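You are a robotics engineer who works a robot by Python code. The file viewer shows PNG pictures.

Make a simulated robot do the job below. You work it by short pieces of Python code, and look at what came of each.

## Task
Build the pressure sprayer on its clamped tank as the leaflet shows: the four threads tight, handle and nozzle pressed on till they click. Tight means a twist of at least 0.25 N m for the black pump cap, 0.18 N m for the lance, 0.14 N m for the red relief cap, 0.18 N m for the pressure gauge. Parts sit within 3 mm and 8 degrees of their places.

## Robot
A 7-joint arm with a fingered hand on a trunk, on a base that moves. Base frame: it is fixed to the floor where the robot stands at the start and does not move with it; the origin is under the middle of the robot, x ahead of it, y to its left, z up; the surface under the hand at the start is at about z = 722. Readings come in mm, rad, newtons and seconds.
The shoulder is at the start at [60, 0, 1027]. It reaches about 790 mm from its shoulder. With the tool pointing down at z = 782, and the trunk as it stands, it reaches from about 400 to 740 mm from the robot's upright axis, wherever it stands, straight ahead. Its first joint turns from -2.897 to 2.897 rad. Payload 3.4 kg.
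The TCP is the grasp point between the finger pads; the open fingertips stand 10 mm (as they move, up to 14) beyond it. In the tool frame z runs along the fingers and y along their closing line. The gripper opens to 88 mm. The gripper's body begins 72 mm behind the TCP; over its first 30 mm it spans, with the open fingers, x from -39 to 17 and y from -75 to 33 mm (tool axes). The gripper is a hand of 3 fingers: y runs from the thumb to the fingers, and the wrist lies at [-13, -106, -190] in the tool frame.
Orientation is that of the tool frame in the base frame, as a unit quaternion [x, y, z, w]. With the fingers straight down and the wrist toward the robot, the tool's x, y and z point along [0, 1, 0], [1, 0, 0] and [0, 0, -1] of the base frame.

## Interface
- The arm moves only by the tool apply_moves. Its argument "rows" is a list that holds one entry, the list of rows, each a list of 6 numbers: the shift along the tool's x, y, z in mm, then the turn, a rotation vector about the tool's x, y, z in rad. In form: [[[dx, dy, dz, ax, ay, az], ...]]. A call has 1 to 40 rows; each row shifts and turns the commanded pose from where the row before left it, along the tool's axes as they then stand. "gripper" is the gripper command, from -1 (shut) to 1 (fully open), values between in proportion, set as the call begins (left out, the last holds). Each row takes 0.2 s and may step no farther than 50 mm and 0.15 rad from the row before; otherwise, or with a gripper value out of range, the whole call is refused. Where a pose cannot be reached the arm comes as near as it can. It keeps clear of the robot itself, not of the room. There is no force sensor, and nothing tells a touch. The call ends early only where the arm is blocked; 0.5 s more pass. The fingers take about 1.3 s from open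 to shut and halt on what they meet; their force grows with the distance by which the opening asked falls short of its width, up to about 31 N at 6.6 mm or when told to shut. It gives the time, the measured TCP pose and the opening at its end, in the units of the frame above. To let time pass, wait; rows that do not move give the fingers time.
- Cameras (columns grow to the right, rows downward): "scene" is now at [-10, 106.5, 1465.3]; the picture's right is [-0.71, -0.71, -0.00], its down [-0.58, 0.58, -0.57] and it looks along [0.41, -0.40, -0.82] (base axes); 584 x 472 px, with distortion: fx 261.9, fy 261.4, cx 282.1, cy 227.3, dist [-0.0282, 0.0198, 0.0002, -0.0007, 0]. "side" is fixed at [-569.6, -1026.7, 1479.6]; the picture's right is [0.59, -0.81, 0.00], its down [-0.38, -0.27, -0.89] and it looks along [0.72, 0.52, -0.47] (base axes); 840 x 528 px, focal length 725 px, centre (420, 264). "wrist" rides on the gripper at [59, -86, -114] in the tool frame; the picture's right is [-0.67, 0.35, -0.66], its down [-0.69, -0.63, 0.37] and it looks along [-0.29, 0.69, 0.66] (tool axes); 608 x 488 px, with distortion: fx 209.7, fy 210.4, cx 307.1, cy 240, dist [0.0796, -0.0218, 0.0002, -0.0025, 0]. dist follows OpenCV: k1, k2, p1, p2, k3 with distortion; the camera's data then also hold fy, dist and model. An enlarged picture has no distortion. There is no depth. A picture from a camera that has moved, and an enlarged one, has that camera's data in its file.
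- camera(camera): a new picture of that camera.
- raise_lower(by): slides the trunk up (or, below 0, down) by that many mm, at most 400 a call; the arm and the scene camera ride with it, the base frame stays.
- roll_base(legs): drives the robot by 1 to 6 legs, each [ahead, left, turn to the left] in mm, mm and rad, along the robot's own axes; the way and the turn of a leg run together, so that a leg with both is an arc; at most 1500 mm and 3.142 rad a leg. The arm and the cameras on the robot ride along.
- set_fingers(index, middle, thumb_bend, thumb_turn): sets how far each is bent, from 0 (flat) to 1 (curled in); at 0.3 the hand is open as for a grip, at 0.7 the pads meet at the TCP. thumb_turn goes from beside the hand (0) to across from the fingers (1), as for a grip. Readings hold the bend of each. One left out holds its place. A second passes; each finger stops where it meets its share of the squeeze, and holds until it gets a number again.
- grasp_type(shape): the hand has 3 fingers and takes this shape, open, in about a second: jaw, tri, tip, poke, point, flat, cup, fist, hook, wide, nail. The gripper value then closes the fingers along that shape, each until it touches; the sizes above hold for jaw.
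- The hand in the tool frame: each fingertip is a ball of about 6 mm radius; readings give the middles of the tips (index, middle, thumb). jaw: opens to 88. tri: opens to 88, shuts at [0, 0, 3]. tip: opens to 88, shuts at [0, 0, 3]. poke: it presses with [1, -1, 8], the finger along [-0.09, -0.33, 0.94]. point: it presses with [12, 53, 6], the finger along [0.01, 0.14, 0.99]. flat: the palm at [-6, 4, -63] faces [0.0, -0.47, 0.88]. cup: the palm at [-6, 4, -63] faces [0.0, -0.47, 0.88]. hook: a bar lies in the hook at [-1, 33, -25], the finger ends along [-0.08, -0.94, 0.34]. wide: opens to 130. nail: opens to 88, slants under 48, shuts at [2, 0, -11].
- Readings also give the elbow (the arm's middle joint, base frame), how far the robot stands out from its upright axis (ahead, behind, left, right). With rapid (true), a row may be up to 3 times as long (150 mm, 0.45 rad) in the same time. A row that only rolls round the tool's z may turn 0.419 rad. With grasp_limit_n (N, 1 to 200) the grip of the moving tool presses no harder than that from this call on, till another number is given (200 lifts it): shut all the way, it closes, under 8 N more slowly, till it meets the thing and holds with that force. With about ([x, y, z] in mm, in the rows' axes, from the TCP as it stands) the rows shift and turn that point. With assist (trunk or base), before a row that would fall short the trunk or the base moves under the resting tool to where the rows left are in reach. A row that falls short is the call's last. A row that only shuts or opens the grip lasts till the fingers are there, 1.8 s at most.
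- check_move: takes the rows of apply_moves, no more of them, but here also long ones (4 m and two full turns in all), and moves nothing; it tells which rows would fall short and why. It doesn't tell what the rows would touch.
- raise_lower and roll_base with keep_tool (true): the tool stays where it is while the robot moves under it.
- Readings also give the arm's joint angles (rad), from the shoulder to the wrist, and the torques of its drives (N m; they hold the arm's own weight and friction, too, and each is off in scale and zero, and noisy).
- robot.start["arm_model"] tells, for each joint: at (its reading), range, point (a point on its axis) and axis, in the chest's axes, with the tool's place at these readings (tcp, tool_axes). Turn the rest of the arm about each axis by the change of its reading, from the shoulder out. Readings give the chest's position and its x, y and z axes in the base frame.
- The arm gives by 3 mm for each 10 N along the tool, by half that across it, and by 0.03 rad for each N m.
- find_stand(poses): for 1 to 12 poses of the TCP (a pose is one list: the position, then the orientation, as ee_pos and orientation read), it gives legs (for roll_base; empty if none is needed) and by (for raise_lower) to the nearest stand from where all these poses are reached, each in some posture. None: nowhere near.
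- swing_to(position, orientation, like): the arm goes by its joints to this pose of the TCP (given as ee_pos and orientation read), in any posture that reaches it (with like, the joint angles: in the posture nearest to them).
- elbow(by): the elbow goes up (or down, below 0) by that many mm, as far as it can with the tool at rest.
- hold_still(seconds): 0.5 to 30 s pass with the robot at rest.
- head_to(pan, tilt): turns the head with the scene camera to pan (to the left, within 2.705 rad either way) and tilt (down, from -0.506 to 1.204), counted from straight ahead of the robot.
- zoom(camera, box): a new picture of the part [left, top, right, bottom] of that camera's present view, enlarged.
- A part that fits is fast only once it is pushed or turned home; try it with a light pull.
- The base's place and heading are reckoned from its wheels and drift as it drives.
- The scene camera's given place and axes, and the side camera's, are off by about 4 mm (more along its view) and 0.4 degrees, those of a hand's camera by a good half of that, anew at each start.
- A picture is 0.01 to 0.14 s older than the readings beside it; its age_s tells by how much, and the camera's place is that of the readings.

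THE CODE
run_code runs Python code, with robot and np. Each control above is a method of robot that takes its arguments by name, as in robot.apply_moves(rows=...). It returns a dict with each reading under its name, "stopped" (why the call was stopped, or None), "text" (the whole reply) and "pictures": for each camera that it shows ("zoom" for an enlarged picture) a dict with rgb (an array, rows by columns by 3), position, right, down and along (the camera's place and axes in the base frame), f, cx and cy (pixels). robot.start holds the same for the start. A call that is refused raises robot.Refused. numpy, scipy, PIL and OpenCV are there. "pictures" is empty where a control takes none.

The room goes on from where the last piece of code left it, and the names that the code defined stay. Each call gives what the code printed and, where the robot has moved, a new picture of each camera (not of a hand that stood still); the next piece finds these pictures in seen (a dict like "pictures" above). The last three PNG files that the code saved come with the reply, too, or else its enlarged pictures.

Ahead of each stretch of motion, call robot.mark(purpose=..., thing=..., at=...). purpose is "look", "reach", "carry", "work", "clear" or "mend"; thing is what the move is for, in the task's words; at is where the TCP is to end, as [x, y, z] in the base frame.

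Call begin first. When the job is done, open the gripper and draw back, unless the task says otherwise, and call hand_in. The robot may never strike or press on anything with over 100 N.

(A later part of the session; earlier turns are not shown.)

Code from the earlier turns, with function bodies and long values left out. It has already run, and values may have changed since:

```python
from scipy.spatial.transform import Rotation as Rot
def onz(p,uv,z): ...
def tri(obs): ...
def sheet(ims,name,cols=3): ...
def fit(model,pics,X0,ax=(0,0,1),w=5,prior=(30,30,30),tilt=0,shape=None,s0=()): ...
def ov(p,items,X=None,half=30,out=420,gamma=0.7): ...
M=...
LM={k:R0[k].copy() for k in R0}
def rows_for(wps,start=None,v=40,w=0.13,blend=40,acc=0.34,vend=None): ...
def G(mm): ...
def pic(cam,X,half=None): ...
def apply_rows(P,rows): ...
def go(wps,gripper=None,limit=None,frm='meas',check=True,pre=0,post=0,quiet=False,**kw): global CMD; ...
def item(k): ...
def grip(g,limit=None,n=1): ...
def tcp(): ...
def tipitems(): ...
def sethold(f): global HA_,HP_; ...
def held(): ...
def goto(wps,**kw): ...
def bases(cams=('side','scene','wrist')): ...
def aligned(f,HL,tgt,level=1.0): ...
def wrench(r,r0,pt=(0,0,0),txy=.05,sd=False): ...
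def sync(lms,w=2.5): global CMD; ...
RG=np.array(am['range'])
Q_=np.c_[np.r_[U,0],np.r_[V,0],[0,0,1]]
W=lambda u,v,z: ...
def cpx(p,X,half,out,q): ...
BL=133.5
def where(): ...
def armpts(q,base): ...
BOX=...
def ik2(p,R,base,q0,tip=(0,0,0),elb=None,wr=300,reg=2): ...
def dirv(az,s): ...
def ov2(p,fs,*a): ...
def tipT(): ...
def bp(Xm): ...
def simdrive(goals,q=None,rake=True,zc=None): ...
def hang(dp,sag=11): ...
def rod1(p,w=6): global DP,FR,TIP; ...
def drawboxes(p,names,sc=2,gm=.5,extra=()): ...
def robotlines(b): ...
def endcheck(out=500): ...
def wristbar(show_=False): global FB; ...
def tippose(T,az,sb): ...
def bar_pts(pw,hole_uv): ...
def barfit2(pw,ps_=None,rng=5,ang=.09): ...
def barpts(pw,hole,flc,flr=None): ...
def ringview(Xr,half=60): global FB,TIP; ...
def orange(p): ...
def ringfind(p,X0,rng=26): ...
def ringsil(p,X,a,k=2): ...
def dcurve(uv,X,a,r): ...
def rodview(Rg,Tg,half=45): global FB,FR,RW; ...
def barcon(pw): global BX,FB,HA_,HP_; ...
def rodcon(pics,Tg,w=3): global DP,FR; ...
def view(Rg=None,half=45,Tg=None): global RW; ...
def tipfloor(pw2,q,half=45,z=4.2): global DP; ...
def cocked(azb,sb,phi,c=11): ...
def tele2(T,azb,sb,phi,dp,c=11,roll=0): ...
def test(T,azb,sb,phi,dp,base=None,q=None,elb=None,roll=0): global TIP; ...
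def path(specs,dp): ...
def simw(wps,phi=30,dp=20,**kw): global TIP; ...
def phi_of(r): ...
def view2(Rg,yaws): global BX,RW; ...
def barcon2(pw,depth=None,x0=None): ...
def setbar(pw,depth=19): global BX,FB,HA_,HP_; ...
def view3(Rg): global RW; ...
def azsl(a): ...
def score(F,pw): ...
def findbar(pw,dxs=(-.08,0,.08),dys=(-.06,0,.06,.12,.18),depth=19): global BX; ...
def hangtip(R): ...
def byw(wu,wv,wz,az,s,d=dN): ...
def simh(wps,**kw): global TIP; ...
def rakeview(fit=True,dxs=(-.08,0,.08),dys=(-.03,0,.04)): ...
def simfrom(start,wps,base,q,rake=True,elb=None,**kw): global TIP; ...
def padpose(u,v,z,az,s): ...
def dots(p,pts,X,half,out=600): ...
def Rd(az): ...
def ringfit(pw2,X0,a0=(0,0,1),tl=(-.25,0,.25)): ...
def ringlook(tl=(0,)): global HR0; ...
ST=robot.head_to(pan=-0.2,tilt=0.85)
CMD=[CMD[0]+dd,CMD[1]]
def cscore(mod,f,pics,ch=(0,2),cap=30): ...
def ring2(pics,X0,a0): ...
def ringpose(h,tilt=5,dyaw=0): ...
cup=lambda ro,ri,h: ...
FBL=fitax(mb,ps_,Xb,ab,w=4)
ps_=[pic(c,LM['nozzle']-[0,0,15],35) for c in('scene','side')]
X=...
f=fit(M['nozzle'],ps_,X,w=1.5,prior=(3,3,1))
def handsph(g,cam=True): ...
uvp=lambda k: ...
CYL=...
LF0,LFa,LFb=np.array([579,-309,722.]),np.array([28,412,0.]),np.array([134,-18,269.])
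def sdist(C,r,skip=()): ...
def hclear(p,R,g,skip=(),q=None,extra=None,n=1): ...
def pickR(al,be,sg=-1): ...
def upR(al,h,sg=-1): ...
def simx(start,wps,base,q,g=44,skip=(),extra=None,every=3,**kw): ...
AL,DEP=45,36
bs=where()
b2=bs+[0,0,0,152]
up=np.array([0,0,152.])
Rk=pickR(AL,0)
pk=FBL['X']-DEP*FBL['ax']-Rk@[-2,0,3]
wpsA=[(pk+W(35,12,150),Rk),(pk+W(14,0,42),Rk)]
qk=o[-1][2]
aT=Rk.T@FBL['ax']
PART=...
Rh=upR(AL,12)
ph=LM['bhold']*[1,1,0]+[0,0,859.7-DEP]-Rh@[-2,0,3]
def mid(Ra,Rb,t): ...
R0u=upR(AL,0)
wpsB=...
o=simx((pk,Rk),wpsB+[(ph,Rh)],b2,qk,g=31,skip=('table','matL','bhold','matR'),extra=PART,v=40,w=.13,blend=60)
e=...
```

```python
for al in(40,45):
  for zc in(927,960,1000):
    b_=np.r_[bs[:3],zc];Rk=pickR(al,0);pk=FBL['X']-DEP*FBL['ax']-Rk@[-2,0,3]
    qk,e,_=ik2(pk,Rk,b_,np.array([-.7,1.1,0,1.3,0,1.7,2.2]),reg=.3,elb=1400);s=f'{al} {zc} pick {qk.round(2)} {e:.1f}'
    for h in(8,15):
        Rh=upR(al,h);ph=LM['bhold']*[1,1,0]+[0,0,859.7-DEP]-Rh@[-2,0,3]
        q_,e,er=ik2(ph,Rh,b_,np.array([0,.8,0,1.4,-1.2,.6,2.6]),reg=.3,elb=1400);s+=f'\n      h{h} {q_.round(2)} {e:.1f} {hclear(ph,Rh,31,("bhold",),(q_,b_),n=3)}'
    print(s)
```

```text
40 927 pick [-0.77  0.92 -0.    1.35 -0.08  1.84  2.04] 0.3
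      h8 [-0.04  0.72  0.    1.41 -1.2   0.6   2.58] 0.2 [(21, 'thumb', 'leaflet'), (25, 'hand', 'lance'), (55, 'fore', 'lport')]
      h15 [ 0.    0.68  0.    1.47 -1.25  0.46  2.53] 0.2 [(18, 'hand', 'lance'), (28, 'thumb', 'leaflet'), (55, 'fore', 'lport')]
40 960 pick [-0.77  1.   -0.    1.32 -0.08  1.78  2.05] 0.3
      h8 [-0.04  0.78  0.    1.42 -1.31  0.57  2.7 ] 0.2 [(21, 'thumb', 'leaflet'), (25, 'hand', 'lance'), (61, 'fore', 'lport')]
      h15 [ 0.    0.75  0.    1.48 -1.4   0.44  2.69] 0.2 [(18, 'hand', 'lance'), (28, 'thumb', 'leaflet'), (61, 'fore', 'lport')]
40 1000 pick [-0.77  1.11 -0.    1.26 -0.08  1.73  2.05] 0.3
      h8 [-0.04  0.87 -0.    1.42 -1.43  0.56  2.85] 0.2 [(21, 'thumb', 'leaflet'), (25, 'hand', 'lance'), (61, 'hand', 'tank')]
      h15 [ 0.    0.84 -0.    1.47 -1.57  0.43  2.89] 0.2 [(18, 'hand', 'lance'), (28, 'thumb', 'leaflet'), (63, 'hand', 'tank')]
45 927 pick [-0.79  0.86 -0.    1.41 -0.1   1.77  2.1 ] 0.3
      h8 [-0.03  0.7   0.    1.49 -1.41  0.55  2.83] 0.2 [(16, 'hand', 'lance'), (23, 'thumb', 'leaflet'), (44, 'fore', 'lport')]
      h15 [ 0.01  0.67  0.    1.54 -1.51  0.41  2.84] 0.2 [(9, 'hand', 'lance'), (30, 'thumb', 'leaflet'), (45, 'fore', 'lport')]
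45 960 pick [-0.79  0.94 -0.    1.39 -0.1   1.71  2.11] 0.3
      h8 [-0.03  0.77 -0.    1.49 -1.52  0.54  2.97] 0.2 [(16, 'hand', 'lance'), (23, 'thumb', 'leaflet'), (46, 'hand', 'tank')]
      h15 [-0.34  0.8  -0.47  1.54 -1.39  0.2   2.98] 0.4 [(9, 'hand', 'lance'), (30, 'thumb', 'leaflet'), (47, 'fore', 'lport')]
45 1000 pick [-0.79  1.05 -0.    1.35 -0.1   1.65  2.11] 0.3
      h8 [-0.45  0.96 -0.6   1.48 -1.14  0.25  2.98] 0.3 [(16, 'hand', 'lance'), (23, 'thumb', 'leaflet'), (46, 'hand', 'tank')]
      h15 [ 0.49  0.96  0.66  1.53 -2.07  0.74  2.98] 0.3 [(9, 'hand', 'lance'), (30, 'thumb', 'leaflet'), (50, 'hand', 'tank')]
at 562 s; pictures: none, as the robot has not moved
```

```python
AL,DEP=42,37
Rk=pickR(AL,0);pk=FBL['X']-DEP*FBL['ax']-Rk@[-2,0,3];Rh=upR(AL,8);ph=LM['bhold']*[1,1,0]+[0,0,859.7-DEP]-Rh@[-2,0,3]
wA=[(CMD[0]+W(-15,40,55),CMD[1]),(pk+W(10,45,240),mid(CMD[1],Rk,.7)),(pk+W(-5,22,120),Rk)];wA2=[(pk+W(-5,4,45),Rk),(pk+W(0,0,27),Rk)]
o=simx(CMD,wA,bs,np.array(ST['joint angles']),g=12,v=40,w=.13,blend=50);q_=o[-1][2];print(hclear(*wA[-1],88,(),(q_,bs),n=3))
o=simx(wA[-1],wA2+[(pk,Rk)],bs,q_,g=46,skip=('table','matL'),v=30,blend=20,every=1);qk=o[-1][2]
aT=Rk.T@FBL['ax'];PART=np.array([np.r_[np.array([-2,0,3])+aT*t,15.5 if t<28 else 23] for t in(-81,-60,-30,0,33)]+[np.r_[np.array([-2,0,3])+aT*t+Rk.T@[0,0,-1]*(t-24)*.19,5] for t in(70,120,166)])
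R0u=upR(AL,25)
wpsB=[(pk+W(0,4,25),mid(Rk,R0u,.06)),(pk+W(35,20,170),mid(Rk,R0u,.62)),(pk+W(150,-10,320),R0u),(ph+W(-120,25,250),upR(AL,15)),(ph+W(-5,-8,130),Rh),(ph+[0,0,50],Rh)]
o=simx((pk,Rk),wpsB+[(ph,Rh)],bs,qk,g=31,skip=('table','matL','bhold','matR'),extra=PART,v=40,w=.13,blend=60);print(np.array([x[2] for x in o[::3]]).round(2))
```

```text
rows 14 min clear (33, 'fing', 'tank') max err 27.4 q end [-0.94  0.65 -0.17  1.4  -0.    1.99  2.01] limit margin [1.14 1.19 1.34 0.33 1.83 0.02 0.73] min|q6| 1.32
   [(36, 'tip', 'neck'), (66, 'tip', 'red'), (74, 'tip', 'red'), (80, 'fing', 'red'), (36, 'fing', 'tank'), (33, 'fing', 'tank')]
[(22, 'fing', 'tank'), (51, 'fing', 'red'), (72, 'fing', 'gauge')]
rows 7 min clear (7, 'fing', 'tank') max err 13.0 q end [-0.9   0.91 -0.17  1.37  0.    1.81  1.99] limit margin [1.93 1.15 2.39 1.18 2.86 0.02 0.99] min|q6| 1.81
   [(27, 'fing', 'tank'), (23, 'fing', 'tank'), (19, 'fing', 'tank'), (14, 'fing', 'tank'), (8, 'fing', 'tank'), (7, 'fing', 'tank'), (7, 'fing', 'tank'), (7, 'fing', 'tank')]
rows 29 min clear (11, 'fing', 'tank') max err 0.0 q end [-0.55  0.86 -0.76  1.45 -0.37  0.32  2.16] limit margin [1.65 1.2  1.8  0.77 1.89 0.22 0.55] min|q6| 0.32
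   [(11, 'fing', 'tank'), (14, 'fing', 'tank'), (25, 'fing', 'tank'), (37, 'tip', 'red'), (31, 'part', 'red'), (76, 'part', 'neck'), (110, 'part', 'tank'), (80, 'part', 'lance'), (46, 'tip', 'leaflet'), (23, 'thumb', 'leaflet'), (20, 'hand', 'lance')]
[[-0.91  0.85 -0.17  1.41 -0.01  1.79  2.  ]
 [-1.04  0.54 -0.21  1.59 -0.14  1.66  2.14]
 [-1.17  0.27 -0.22  1.72 -0.36  1.54  2.33]
 [-1.21  0.06 -0.22  1.77 -0.65  1.46  2.45]
 [-1.16 -0.06 -0.27  1.75 -0.91  1.3   2.44]
 [-1.04 -0.16 -0.42  1.8  -0.97  1.12  2.31]
 [-0.93 -0.12 -0.64  1.73 -0.87  0.93  2.08]
 [-0.68  0.22 -0.75  1.56 -0.53  0.68  1.87]
 [-0.48  0.61 -0.68  1.36 -0.37  0.55  1.94]
 [-0.54  0.83 -0.75  1.44 -0.38  0.35  2.14]]
at 562 s; pictures: none, as the robot has not moved
```

```python
Rk=pickR(AL,3);pk=FBL['X']-DEP*FBL['ax']-Rk@[-2,0,3]
wA=[(CMD[0]+W(-25,45,45),CMD[1]),(pk+W(-5,45,235),pickR(85,3)),(pk+W(-18,22,125),pickR(66,3))];wA2=[(pk+W(-6,4,48),pickR(49,3)),(pk+W(0,0,28),pickR(45,3))]
o=simx(CMD,wA,bs,np.array(ST['joint angles']),g=12,v=40,w=.13,blend=50);q_=o[-1][2];print(hclear(*wA[-1],88,(),(q_,bs),n=3))
o2=simx(wA[-1],wA2+[(pk,Rk)],bs,q_,g=46,skip=('table','matL'),v=30,blend=20,every=1)
assert max(x[1] for x in o+o2)<1 and min(x[0][0] for x in o)>20
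robot.mark(purpose='mend',thing='blue barrel',at=[float(x) for x in pk])
goto(wA,v=40,w=.13,blend=50)
ST=robot.grasp_type(shape='jaw')
go([(a+CMD[0]-wA[-1][0],b) for a,b in wA2],frm='cmd',gripper=G(45),limit=200,v=20,w=.07,blend=20)
sync(['ball','spL_top','yring_top','cap_top','green'],w=3)
p,R=tcp();Xg=FBL['X']-DEP*FBL['ax'];ps_=[pic(c,Xg,75) for c in('scene','side','wrist')]
sheet([ov(p_,[FBL]+tipitems(),Xg+[0,0,20],70,600,.7) for p_ in ps_],'a.png')
```

```text
rows 12 min clear (35, 'tip', 'neck') max err 0.0 q end [-1.12  0.49 -0.2   1.52 -0.13  1.87  2.34] limit margin [1.61 1.19 2.01 0.33 1.83 0.02 0.51] min|q6| 1.32
   [(35, 'tip', 'neck'), (63, 'tip', 'red'), (92, 'tip', 'red'), (73, 'fing', 'tank'), (49, 'fing', 'tank')]
[(40, 'fing', 'tank'), (76, 'fing', 'gauge'), (78, 'fing', 'red')]
rows 7 min clear (8, 'fing', 'tank') max err 0.0 q end [-0.89  0.94 -0.15  1.34 -0.02  1.85  2.03] limit margin [1.76 1.12 2.36 1.05 2.74 0.15 0.69] min|q6| 1.84
   [(41, 'fing', 'tank'), (35, 'fing', 'tank'), (26, 'fing', 'tank'), (18, 'fing', 'tank'), (10, 'fing', 'tank'), (8, 'fing', 'tank'), (8, 'fing', 'tank'), (8, 'fing', 'tank')]
t 564.6 pos [ 249.08 -133.44  866.7 ] yaw -104.6 z-axis [-0.326, 0.034, -0.945] gap 11.2 stopped None 
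  tips [[2.1, 11.8, -9.9], [-8.7, -2.6, -40.1], [1.6, -12.8, -10.2]] q [-0.97, 0.476, -0.007, 1.522, -0.19, 1.881, 2.398] 
  tq [0.33, -10.37, 0.05, -3.91, -0.11, 0.42, 0.03] chest z 927.5
  rows 12 meas-goal [-0.93 -0.45  1.85] [ 0.01 -0.    0.09] meas-cmd [-0.93 -0.45  1.85] [ 0.01 -0.    0.09]
t 567.7 pos [ 261.95 -157.21  768.8 ] yaw -104.9 z-axis [-0.628, 0.126, -0.768] gap 44.5 stopped None 
  tips [[4.7, 27.8, 2.3], [-9.0, 27.5, 3.6], [0.6, -29.0, 1.5]] q [-0.803, 0.831, -0.005, 1.388, -0.106, 1.868, 2.124] 
  tq [0.41, -12.3, -0.1, -3.76, -0.08, 0.52, 0.05] chest z 927.5
  rows 8 meas-goal [0.2  1.67 0.95] [-0.01 -0.15 -0.19] meas-cmd [0.2  1.67 0.95] [-0.01 -0.15 -0.19]
locate wrist [ 0.1  -0.61 -0.13] [-0.02 -0.08  0.  ] {'ball': 0.38, 'spL_top': 0.23}
sync [0.61 1.1  1.19] [-0.06 -0.09 -0.16] vs reading [ 0.41 -0.56  0.25]
at 568 s; pictures: scene, wrist, side, a.png
```

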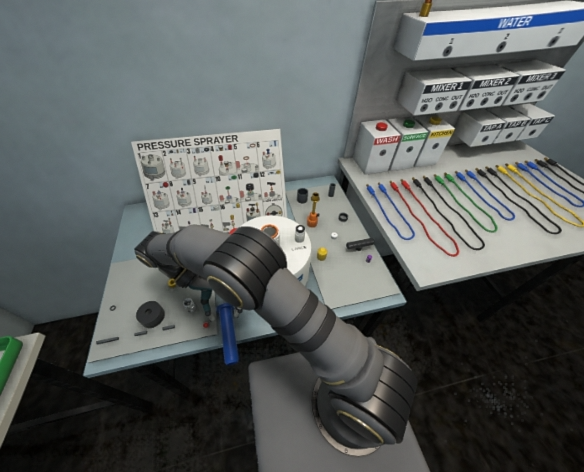

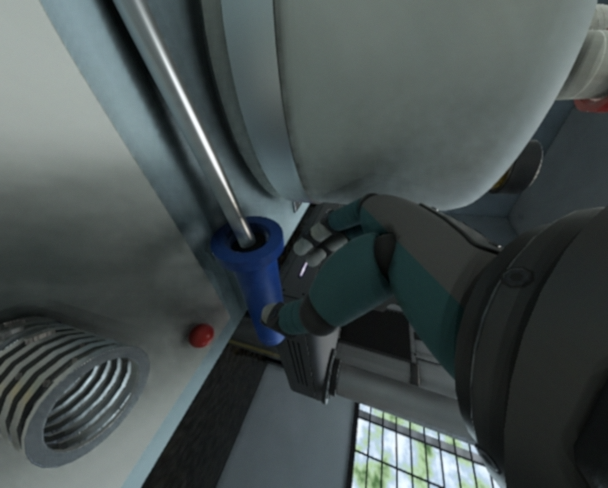

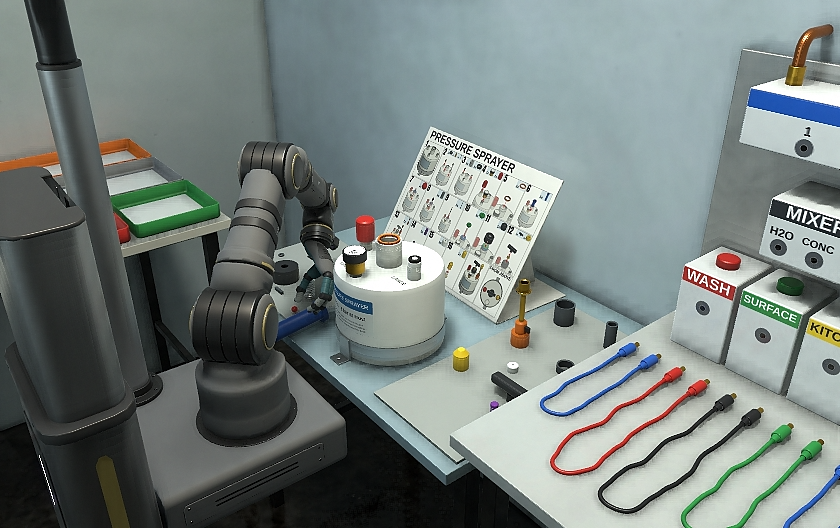

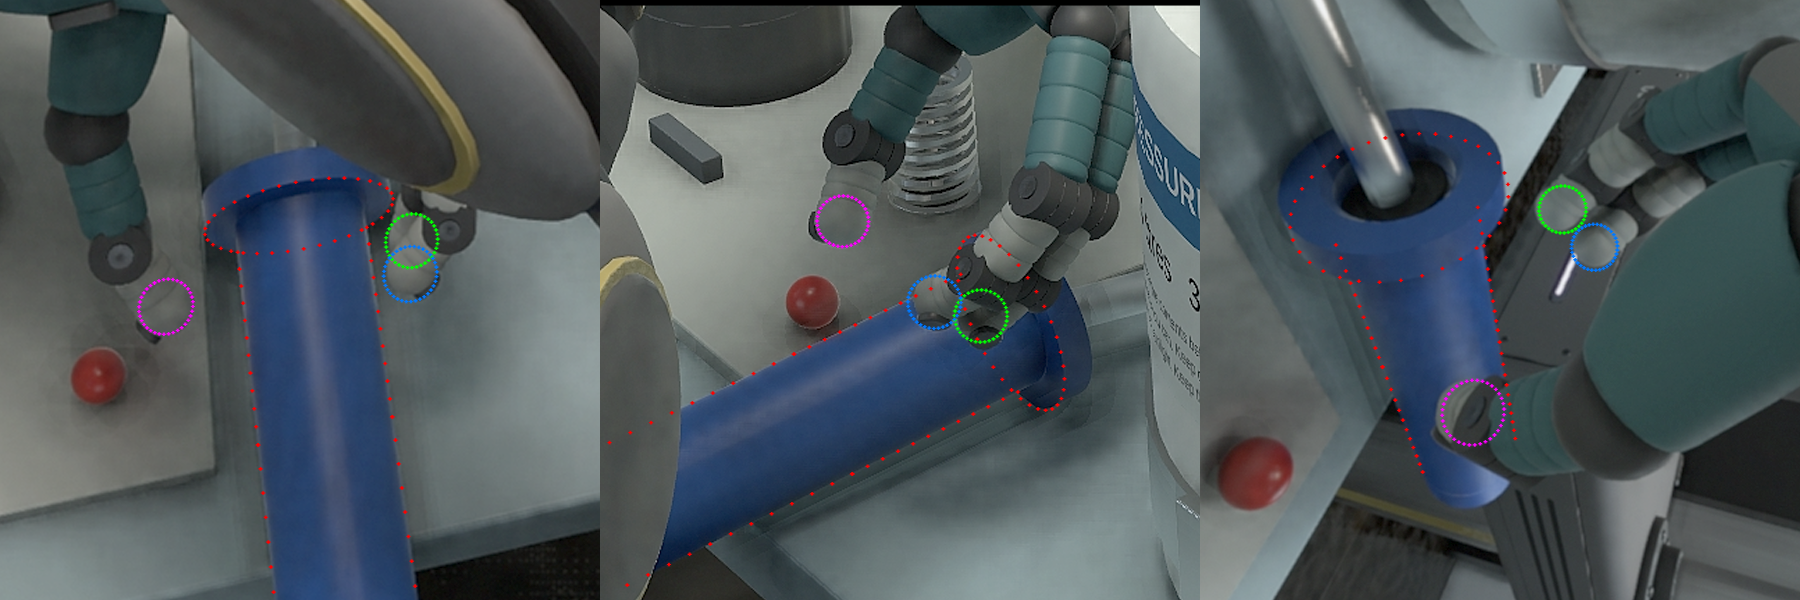

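```python
print(hclear(pk,Rk,45,('table',),n=6),Q_.T@(pk+Rk@[59,-86,-114]))
goto([(pk,Rk)],v=12,w=.05)
grip(G(19.5))
Rn=mid(Rk,R0u,.1)
robot.mark(purpose='mend',thing='blue barrel',at=[float(x) for x in ph])
go([(CMD[0]+W(0,4,32),Rn)],frm='cmd',v=16,w=.07,acc=.4,vend=.5)
bases();p,R=tcp();HP_=np.array([-2,0,3])+aT*DEP;HA_=aT.copy();X,a=held();ps_=[pic(c,X,90) for c in('scene','side','wrist')]
sheet([ov(p_,[dict(FBL,X=X,ax=a)],X,90,600,.7) for p_ in ps_],'a.png')
```

```text
[(4, 'tip', 'matL'), (8, 'fing', 'tank'), (9, 'tip', 'ball'), (21, 'thumb', 'spring'), (33, 'fing', 'red'), (38, 'cam', 'yring')] [414.97   3.06 778.64]
t 569.3 pos [ 263.13 -159.42  740.5 ] yaw -104.7 z-axis [-0.668, 0.136, -0.731] gap 44.5 stopped None 
  tips [[4.7, 27.8, 2.3], [-9.0, 27.5, 3.6], [0.6, -29.0, 1.5]] q [-0.789, 0.929, 0.0, 1.34, -0.098, 1.852, 2.096] 
  tq [-0.42, -12.64, 0.04, -3.67, 0.02, 0.72, 0.11] chest z 927.5
  rows 5 meas-goal [ 0.55 -1.1   0.68] [ 0.04  0.03 -0.01] meas-cmd [ 0.55 -1.1   0.68] [ 0.04  0.03 -0.01]
t 570.6 pos [ 262.44 -157.62  739.5 ] yaw -104.7 z-axis [-0.668, 0.136, -0.731] gap 23.0 stopped None 
  tips [[4.3, 17.0, 3.3], [-8.6, 18.3, 2.0], [1.0, -18.0, 2.0]] q [-0.789, 0.932, 0.0, 1.337, -0.096, 1.854, 2.096] 
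  tq [0.11, -13.14, -0.08, -3.49, -0.05, 0.73, 0.09] chest z 927.5
t 572.1 pos [ 263.16 -154.52  770.9 ] yaw -102.6 z-axis [-0.558, 0.109, -0.823] gap 22.4 stopped None 
  tips [[5.1, 17.5, 3.8], [-9.5, 18.8, 3.2], [-0.3, -18.1, 2.8]] q [-0.838, 0.757, -0.01, 1.461, -0.134, 1.78, 2.149] 
  tq [-0.05, -12.96, -0.09, -3.8, -0.12, 0.77, 0.07] chest z 927.5
  rows 4 meas-goal [-0.45 -0.07 -0.92] [-0.    0.09  0.16] meas-cmd [-0.45 -0.07 -0.92] [-0.    0.09  0.16]
at 572 s; pictures: scene, wrist, side, a.png
```

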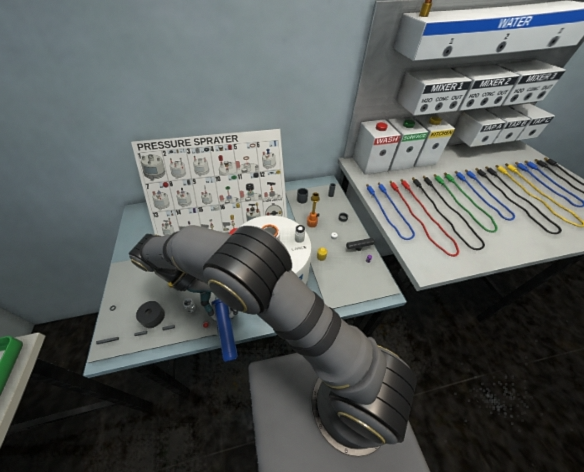

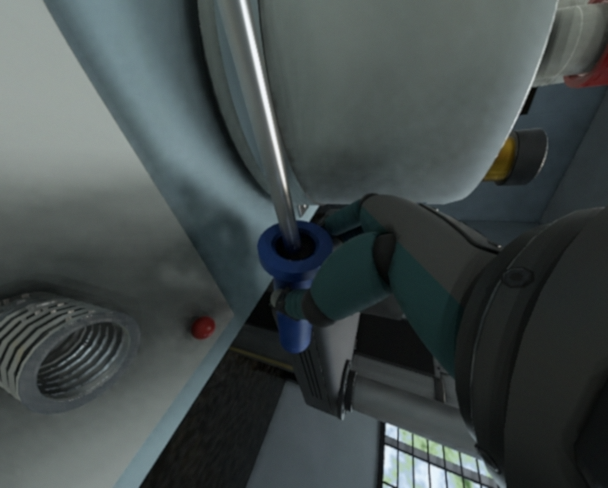

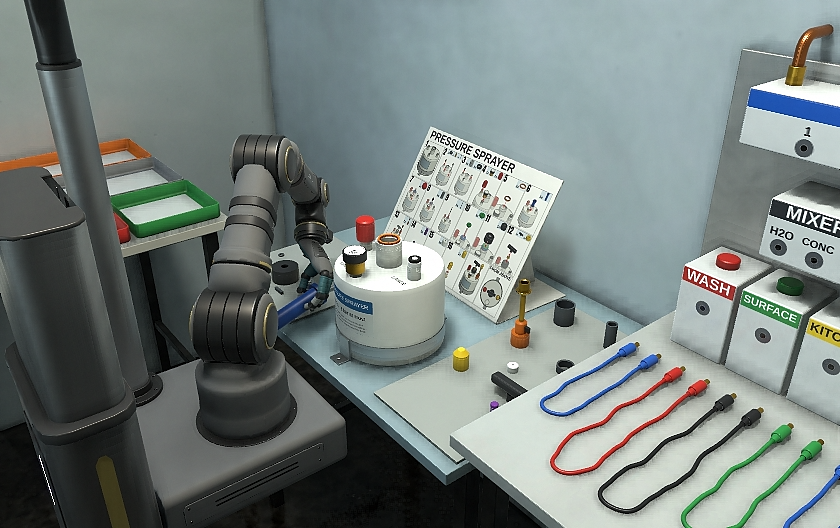

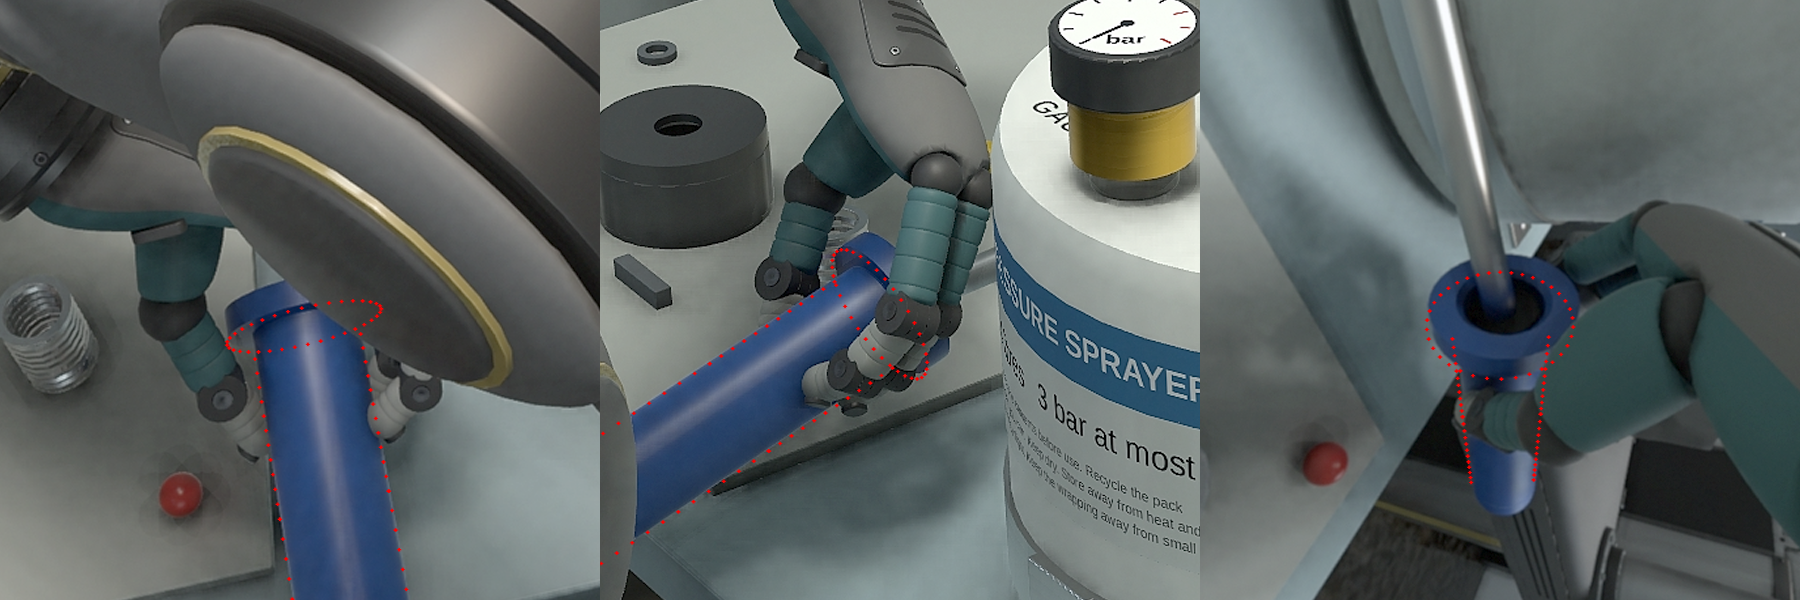

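```python
wpsB=[(pk+W(35,20,170),mid(Rk,R0u,.62)),(pk+W(150,-10,320),R0u),(ph+W(-120,20,255),upR(AL,15)),(ph+W(-5,-8,135),Rh),(ph+[0,0,55],Rh)]
o=simx(CMD,wpsB,bs,np.array(ST['joint angles']),g=31,skip=('table','matL','matR'),extra=PART,v=40,w=.12,blend=60)
assert max(x[1] for x in o)<1 and min(x[0][0] for x in o)>8
goto(wpsB,v=40,w=.12,blend=60,acc=.3,vend=.22)
bases();X,a=held();ps_=[pic(c,X-[0,0,50],110) for c in('scene','side','wrist')]
sheet([ov(p_,[dict(FBL,X=X,ax=a),item('bhold')],X-[0,0,45],110,600,.7) for p_ in ps_],'a.png')
```

```text
rows 27 min clear (15, 'fing', 'tank') max err 0.0 q end [-0.46  0.71 -0.62  1.4  -0.51  0.45  2.15] limit margin [1.83 1.31 1.95 0.77 1.92 0.24 0.54] min|q6| 0.45
   [(15, 'fing', 'tank'), (15, 'fing', 'tank'), (36, 'fing', 'red'), (30, 'part', 'tank'), (40, 'part', 'red'), (84, 'part', 'neck'), (126, 'part', 'tank'), (69, 'part', 'leaflet'), (42, 'thumb', 'leaflet'), (15, 'part', 'bhold')]
t 578.3 pos [ 557.66 -555.94  880.6 ] yaw -97.0 z-axis [0.66, -0.085, -0.747] gap 22.4 stopped None 
  tips [[6.2, 17.2, 3.0], [-9.6, 19.8, 4.0], [-0.3, -18.1, 2.8]] q [-0.48, 0.726, -0.66, 1.389, -0.443, 0.456, 2.096] 
  tq [0.16, -12.08, -3.19, -4.74, -0.24, -0.46, 0.11] chest z 927.3
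  rows 28 meas-goal [ 0.84 -0.93 -1.58] [-0.22  0.35 -0.14] meas-cmd [ 0.84 -0.94 -1.58] [-0.22  0.35 -0.14]
at 578 s; pictures: scene, wrist, side, a.png
```

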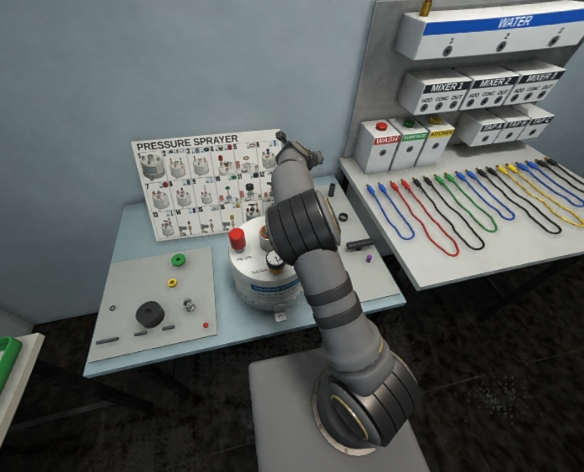

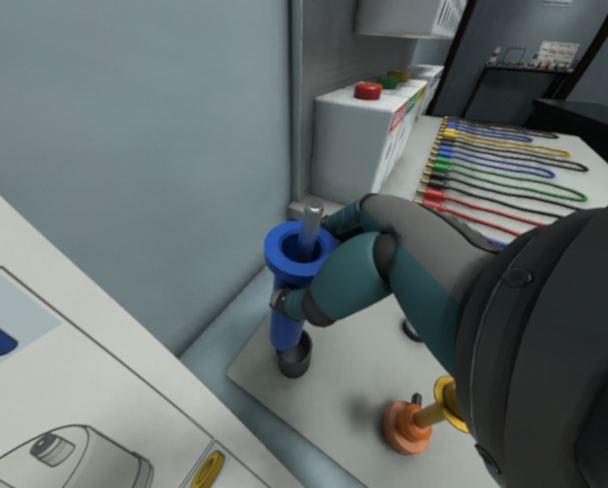

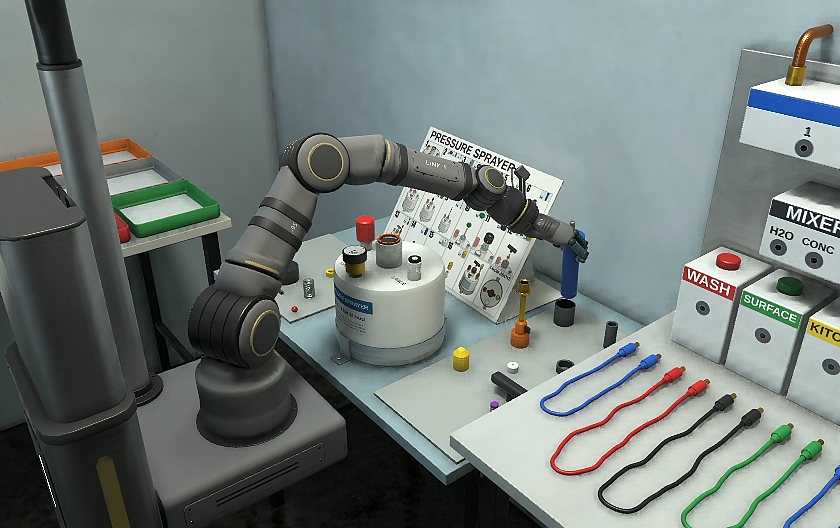

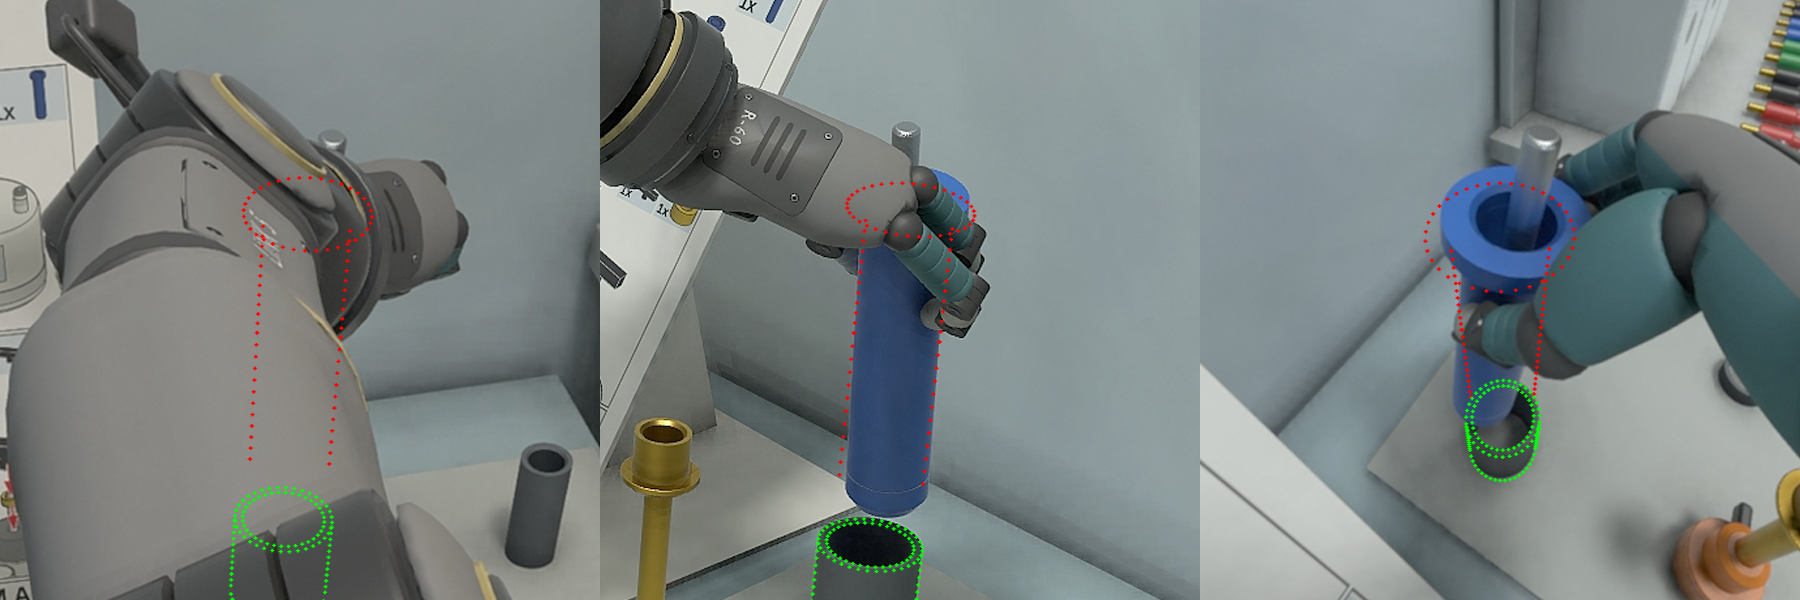

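```python
sync(['lance_top','rhold'],w=4) if False else None
MB={'side':[('s',15.5,-55,-90),('s',15.5,-90,-124),('c',15.5,-121.3,'n')],'wrist':[('c',22.7,0,'a'),('c',14,0,'a'),('c',22.7,-8,(-70,30)),('s',15.5,-85,-120),('c',15.5,-121.3,(-70,70))]}
Xt,e=tri([(ps_[2],cpx(ps_[2],X-[0,0,45],110,600,(316,218))),(ps_[1],cpx(ps_[1],X-[0,0,45],110,600,(304,195)))])
Xb_,e2=tri([(ps_[2],cpx(ps_[2],X-[0,0,45],110,600,(283,400))),(ps_[1],cpx(ps_[1],X-[0,0,45],110,600,(287,476)))]);a0=(Xt-Xb_)/np.linalg.norm(Xt-Xb_);print(Xt-X,e,a0,e2)
f=fit(MB,ps_[1:],Xt,a0,w=3,prior=(6,6,6),tilt=.2);f=fit(MB,ps_[1:],f['X'],f['ax'],w=1,prior=(6,6,6),tilt=.2);sethold(f);print(f['ax'],'bottom-holder',f['X']-BL*f['ax']-LM['bhold'])
sheet([ov(p_,[f],X-[0,0,55],90,700,.7) for p_ in ps_[1:]],'a.png')
```

```text
[-5.14  0.75 -0.65] [np.float64(0.02722855108391226), np.float64(0.027228551084021342)] [-0.11 -0.02  0.99] [np.float64(1.971045143150497), np.float64(1.9710451431504918)]
in hand [ 18.56   1.01 -28.07] [0.581, 0.029, -0.813] inl 0.76
[-0.11 -0.01  0.99] bottom-holder [10.44  0.39 16.  ]
at 578 s; pictures: a.png
```

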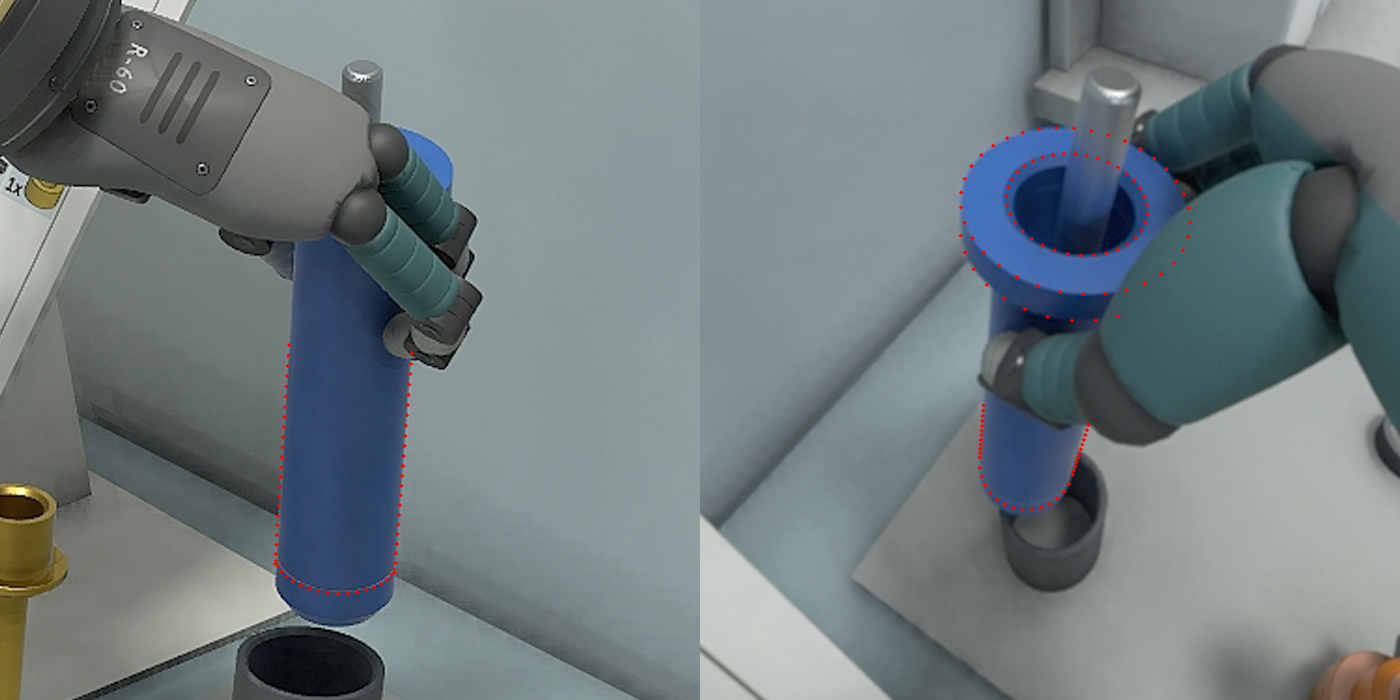

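```python
Bh=LM['bhold']*[1,1,0]
p1,R1_=aligned(f,BL,Bh+[0,0,765.2+6]);p2=p1-[0,0,6+39-.6]
print(hclear(p2,R1_,58,('bhold',),n=3))
r0=ST
go([(p1,R1_),(p2,R1_)],frm='cmd',v=11,w=.05,blend=3,vend=.25)
print('load',wrench(ST,r0))
bases();X,a=held();ps_=[pic(c,X-[0,0,50],110) for c in('side','wrist')];f=fit(MB,ps_,X,a,w=2,prior=(6,6,6),tilt=.2);print(f['X']-Bh,f['ax'],f['inl'])
sheet([ov(p_,[f],X-[0,0,55],90,600,.7) for p_ in ps_],'a.png')
```

```text
[(17, 'thumb', 'leaflet'), (32, 'palm', 'lance'), (71, 'hand', 'tank')]
t 580.6 pos [ 557.76 -555.94  826.7 ] yaw -97.1 z-axis [0.577, -0.087, -0.812] gap 22.4 stopped None 
  tips [[5.0, 17.0, 2.8], [-9.6, 19.8, 4.0], [-0.3, -18.1, 2.8]] q [-0.447, 0.846, -0.625, 1.332, -0.426, 0.49, 2.072] 
  tq [-0.01, -12.49, -3.16, -4.29, -0.23, -0.23, 0.08] chest z 927.3
  rows 9 meas-goal [ 0.52 -1.63 -1.54] [ 0.3   0.18 -0.23] meas-cmd [ 0.52 -1.63 -1.54] [ 0.3   0.18 -0.23]
load [ 2.14 -1.16 -0.73 -0.    0.01 -0.01]
[ -0.51  -1.19 860.23] [-0.01 -0.01  1.  ] 0.8440860215053764
at 581 s; pictures: scene, wrist, side, a.png
```

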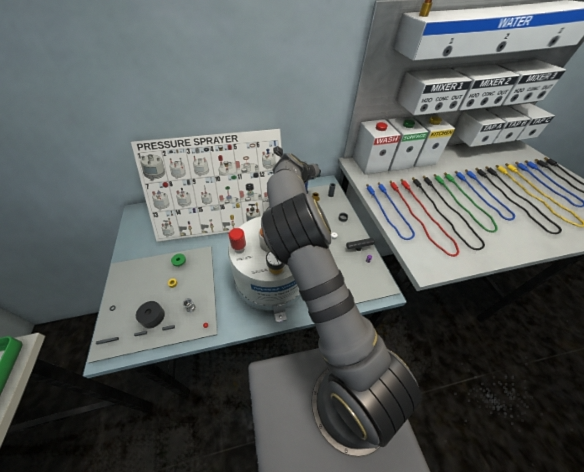

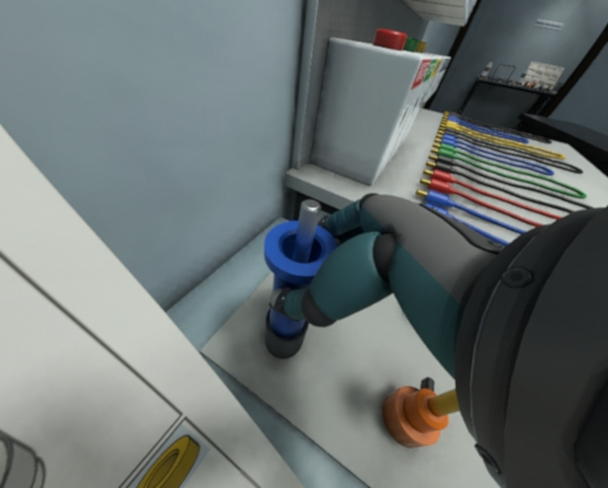

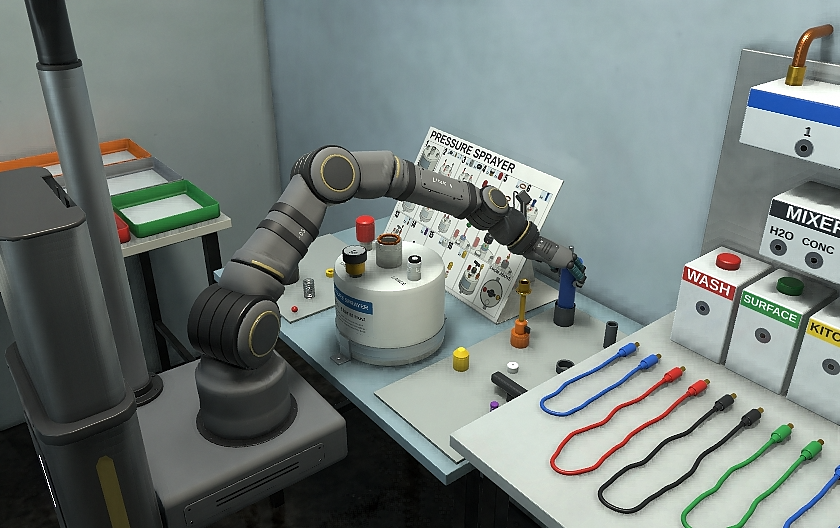

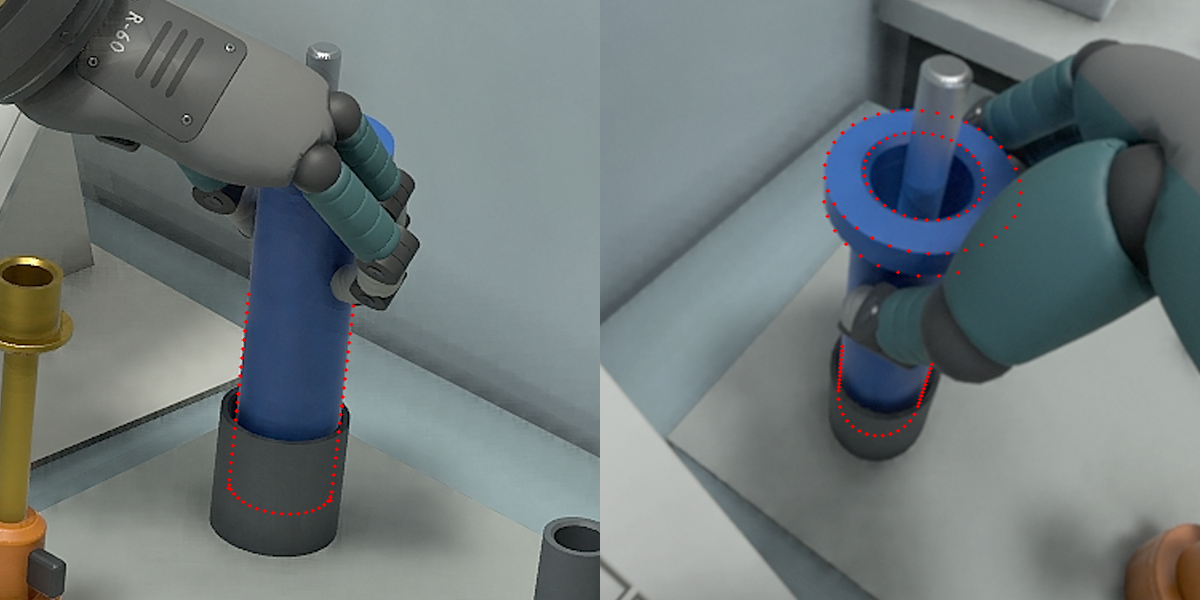

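```python
Rr_=upR(40,8);Tr=Bh+[0,0,875.5];pr_=Tr-Rr_@[-2,0,3]
robot.mark(purpose='mend',thing='piston rod',at=[float(x) for x in pr_])
grip(G(58))
goto([(pr_+W(-2,-2,-14),Rr_),(pr_+W(-2,-2,0),Rr_)],v=18,w=.05,blend=10)
bases();ps_=[pic(c,Tr,40) for c in('side','wrist')]
fb=fit({'side':[('s',15.5,-20,-80),('c',22.7,-8,'n')],'wrist':[('c',22.7,0,'a'),('c',14,0,(-100,100)),('c',22.7,-8,'n')]},ps_,Bh+[0,0,859.7],w=3,prior=(3,3,3),tilt=.02);print('barrel',fb['X']-Bh,fb['inl'])
sheet([ov2(p_,[fb]+tipitems(),Tr,40,600,.7) for p_ in ps_],'a.png')
```

```text
t 582.7 pos [ 557.87 -554.54  827.8 ] yaw -97.1 z-axis [0.577, -0.087, -0.812] gap 58.8 stopped None 
  tips [[4.9, 35.5, 3.5], [-9.3, 35.3, 2.6], [0.1, -35.3, 3.1]] q [-0.452, 0.843, -0.627, 1.337, -0.426, 0.49, 2.073] 
  tq [-0.28, -13.32, -3.42, -4.13, -0.28, -0.24, 0.09] chest z 927.3
t 584.1 pos [ 553.26 -555.82  879.4 ] yaw -97.0 z-axis [0.638, -0.077, -0.767] gap 58.8 stopped None 
  tips [[4.9, 35.5, 3.5], [-9.3, 35.3, 2.6], [0.1, -35.3, 3.1]] q [-0.468, 0.717, -0.648, 1.384, -0.419, 0.487, 2.047] 
  tq [0.35, -12.52, -2.72, -4.81, -0.21, -0.23, 0.0] chest z 927.3
  rows 5 meas-goal [-0.27 -0.94 -1.22] [ 0.11  0.04 -0.09] meas-cmd [-0.27 -0.94 -1.22] [ 0.11  0.04 -0.09]
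barrel [  1.14  -0.65 860.04] 0.7844827586206896
at 584 s; pictures: scene, wrist, side, a.png
```

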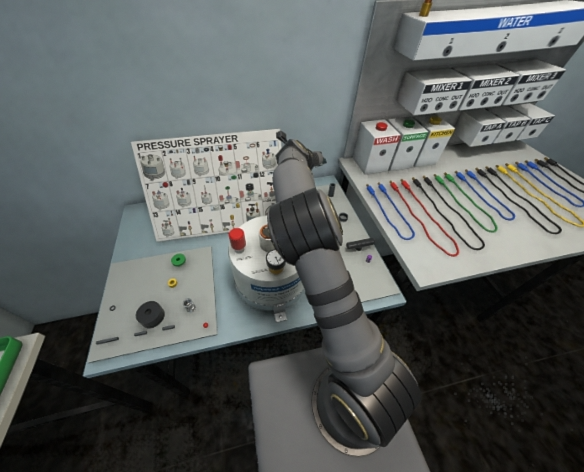

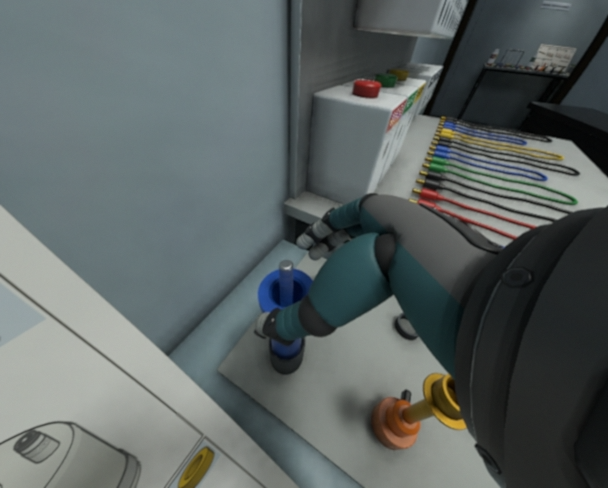

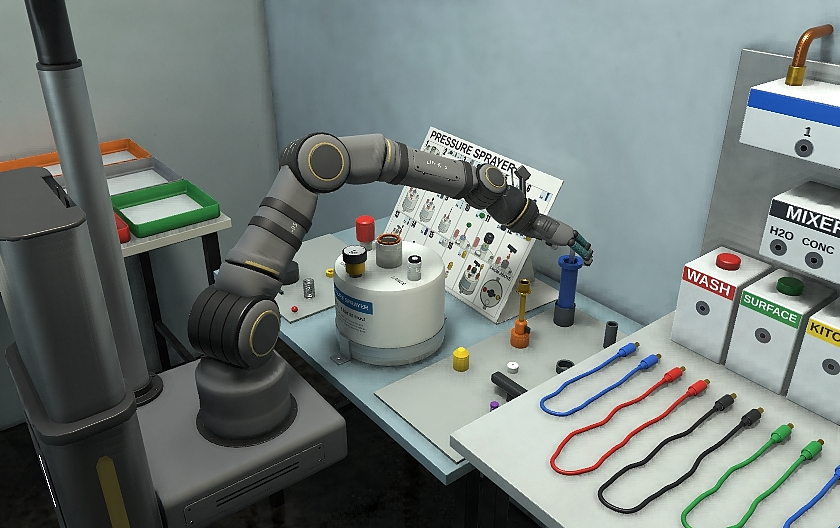

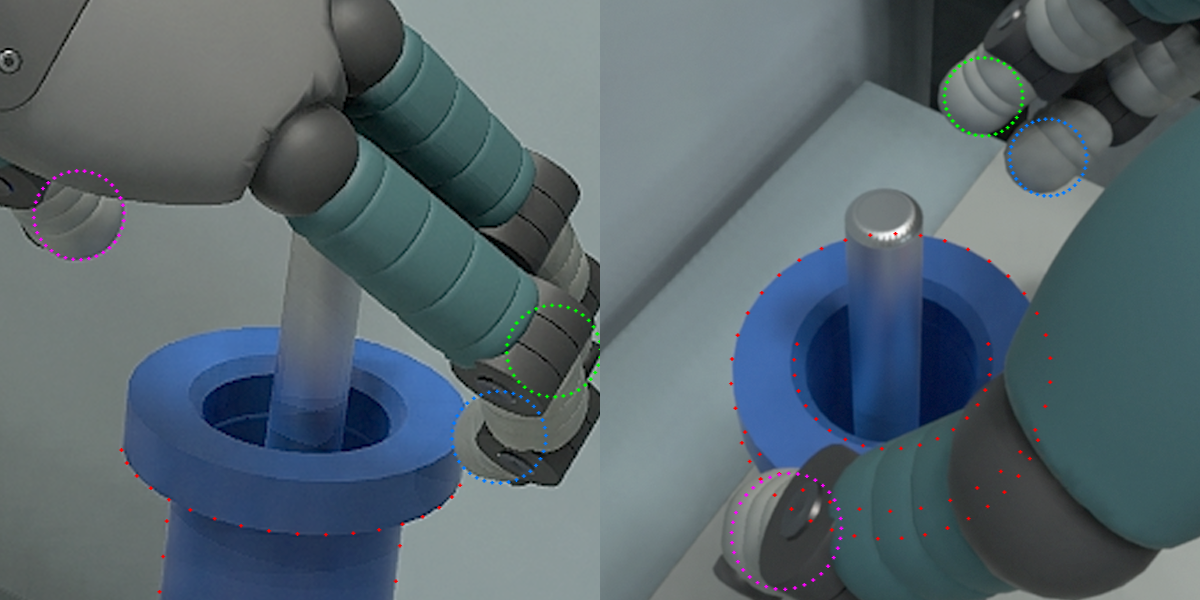

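```python
MR={'side':[('s',5,-16,-34)],'wrist':[('c',4.9,-.8,(80,280)),('s',5,-2,-32)]}
X0=onz(ps_[1],cpx(ps_[1],Tr,40,600,(284,210)),889.2);fr=fit(MR,ps_,X0,(X0-(Bh+[0,0,742]))/147,w=2,prior=(3,3,1),tilt=.03);print(fr['X']-Bh,fr['ax'],fr['inl'])
p,R=tcp();Xg=fr['X']-fr['ax']*(fr['X'][2]-875.5);print('rod in tool',R.T@(Xg-p))
sheet([ov2(p_,[fr],Tr,30,450,.7) for p_ in ps_],'a.png')
```

```text
[  2.99  -2.16 890.06] [ 0.02 -0.01  1.  ] 0.9852941176470589
rod in tool [2.47 0.49 7.15]
at 584 s; pictures: a.png
```

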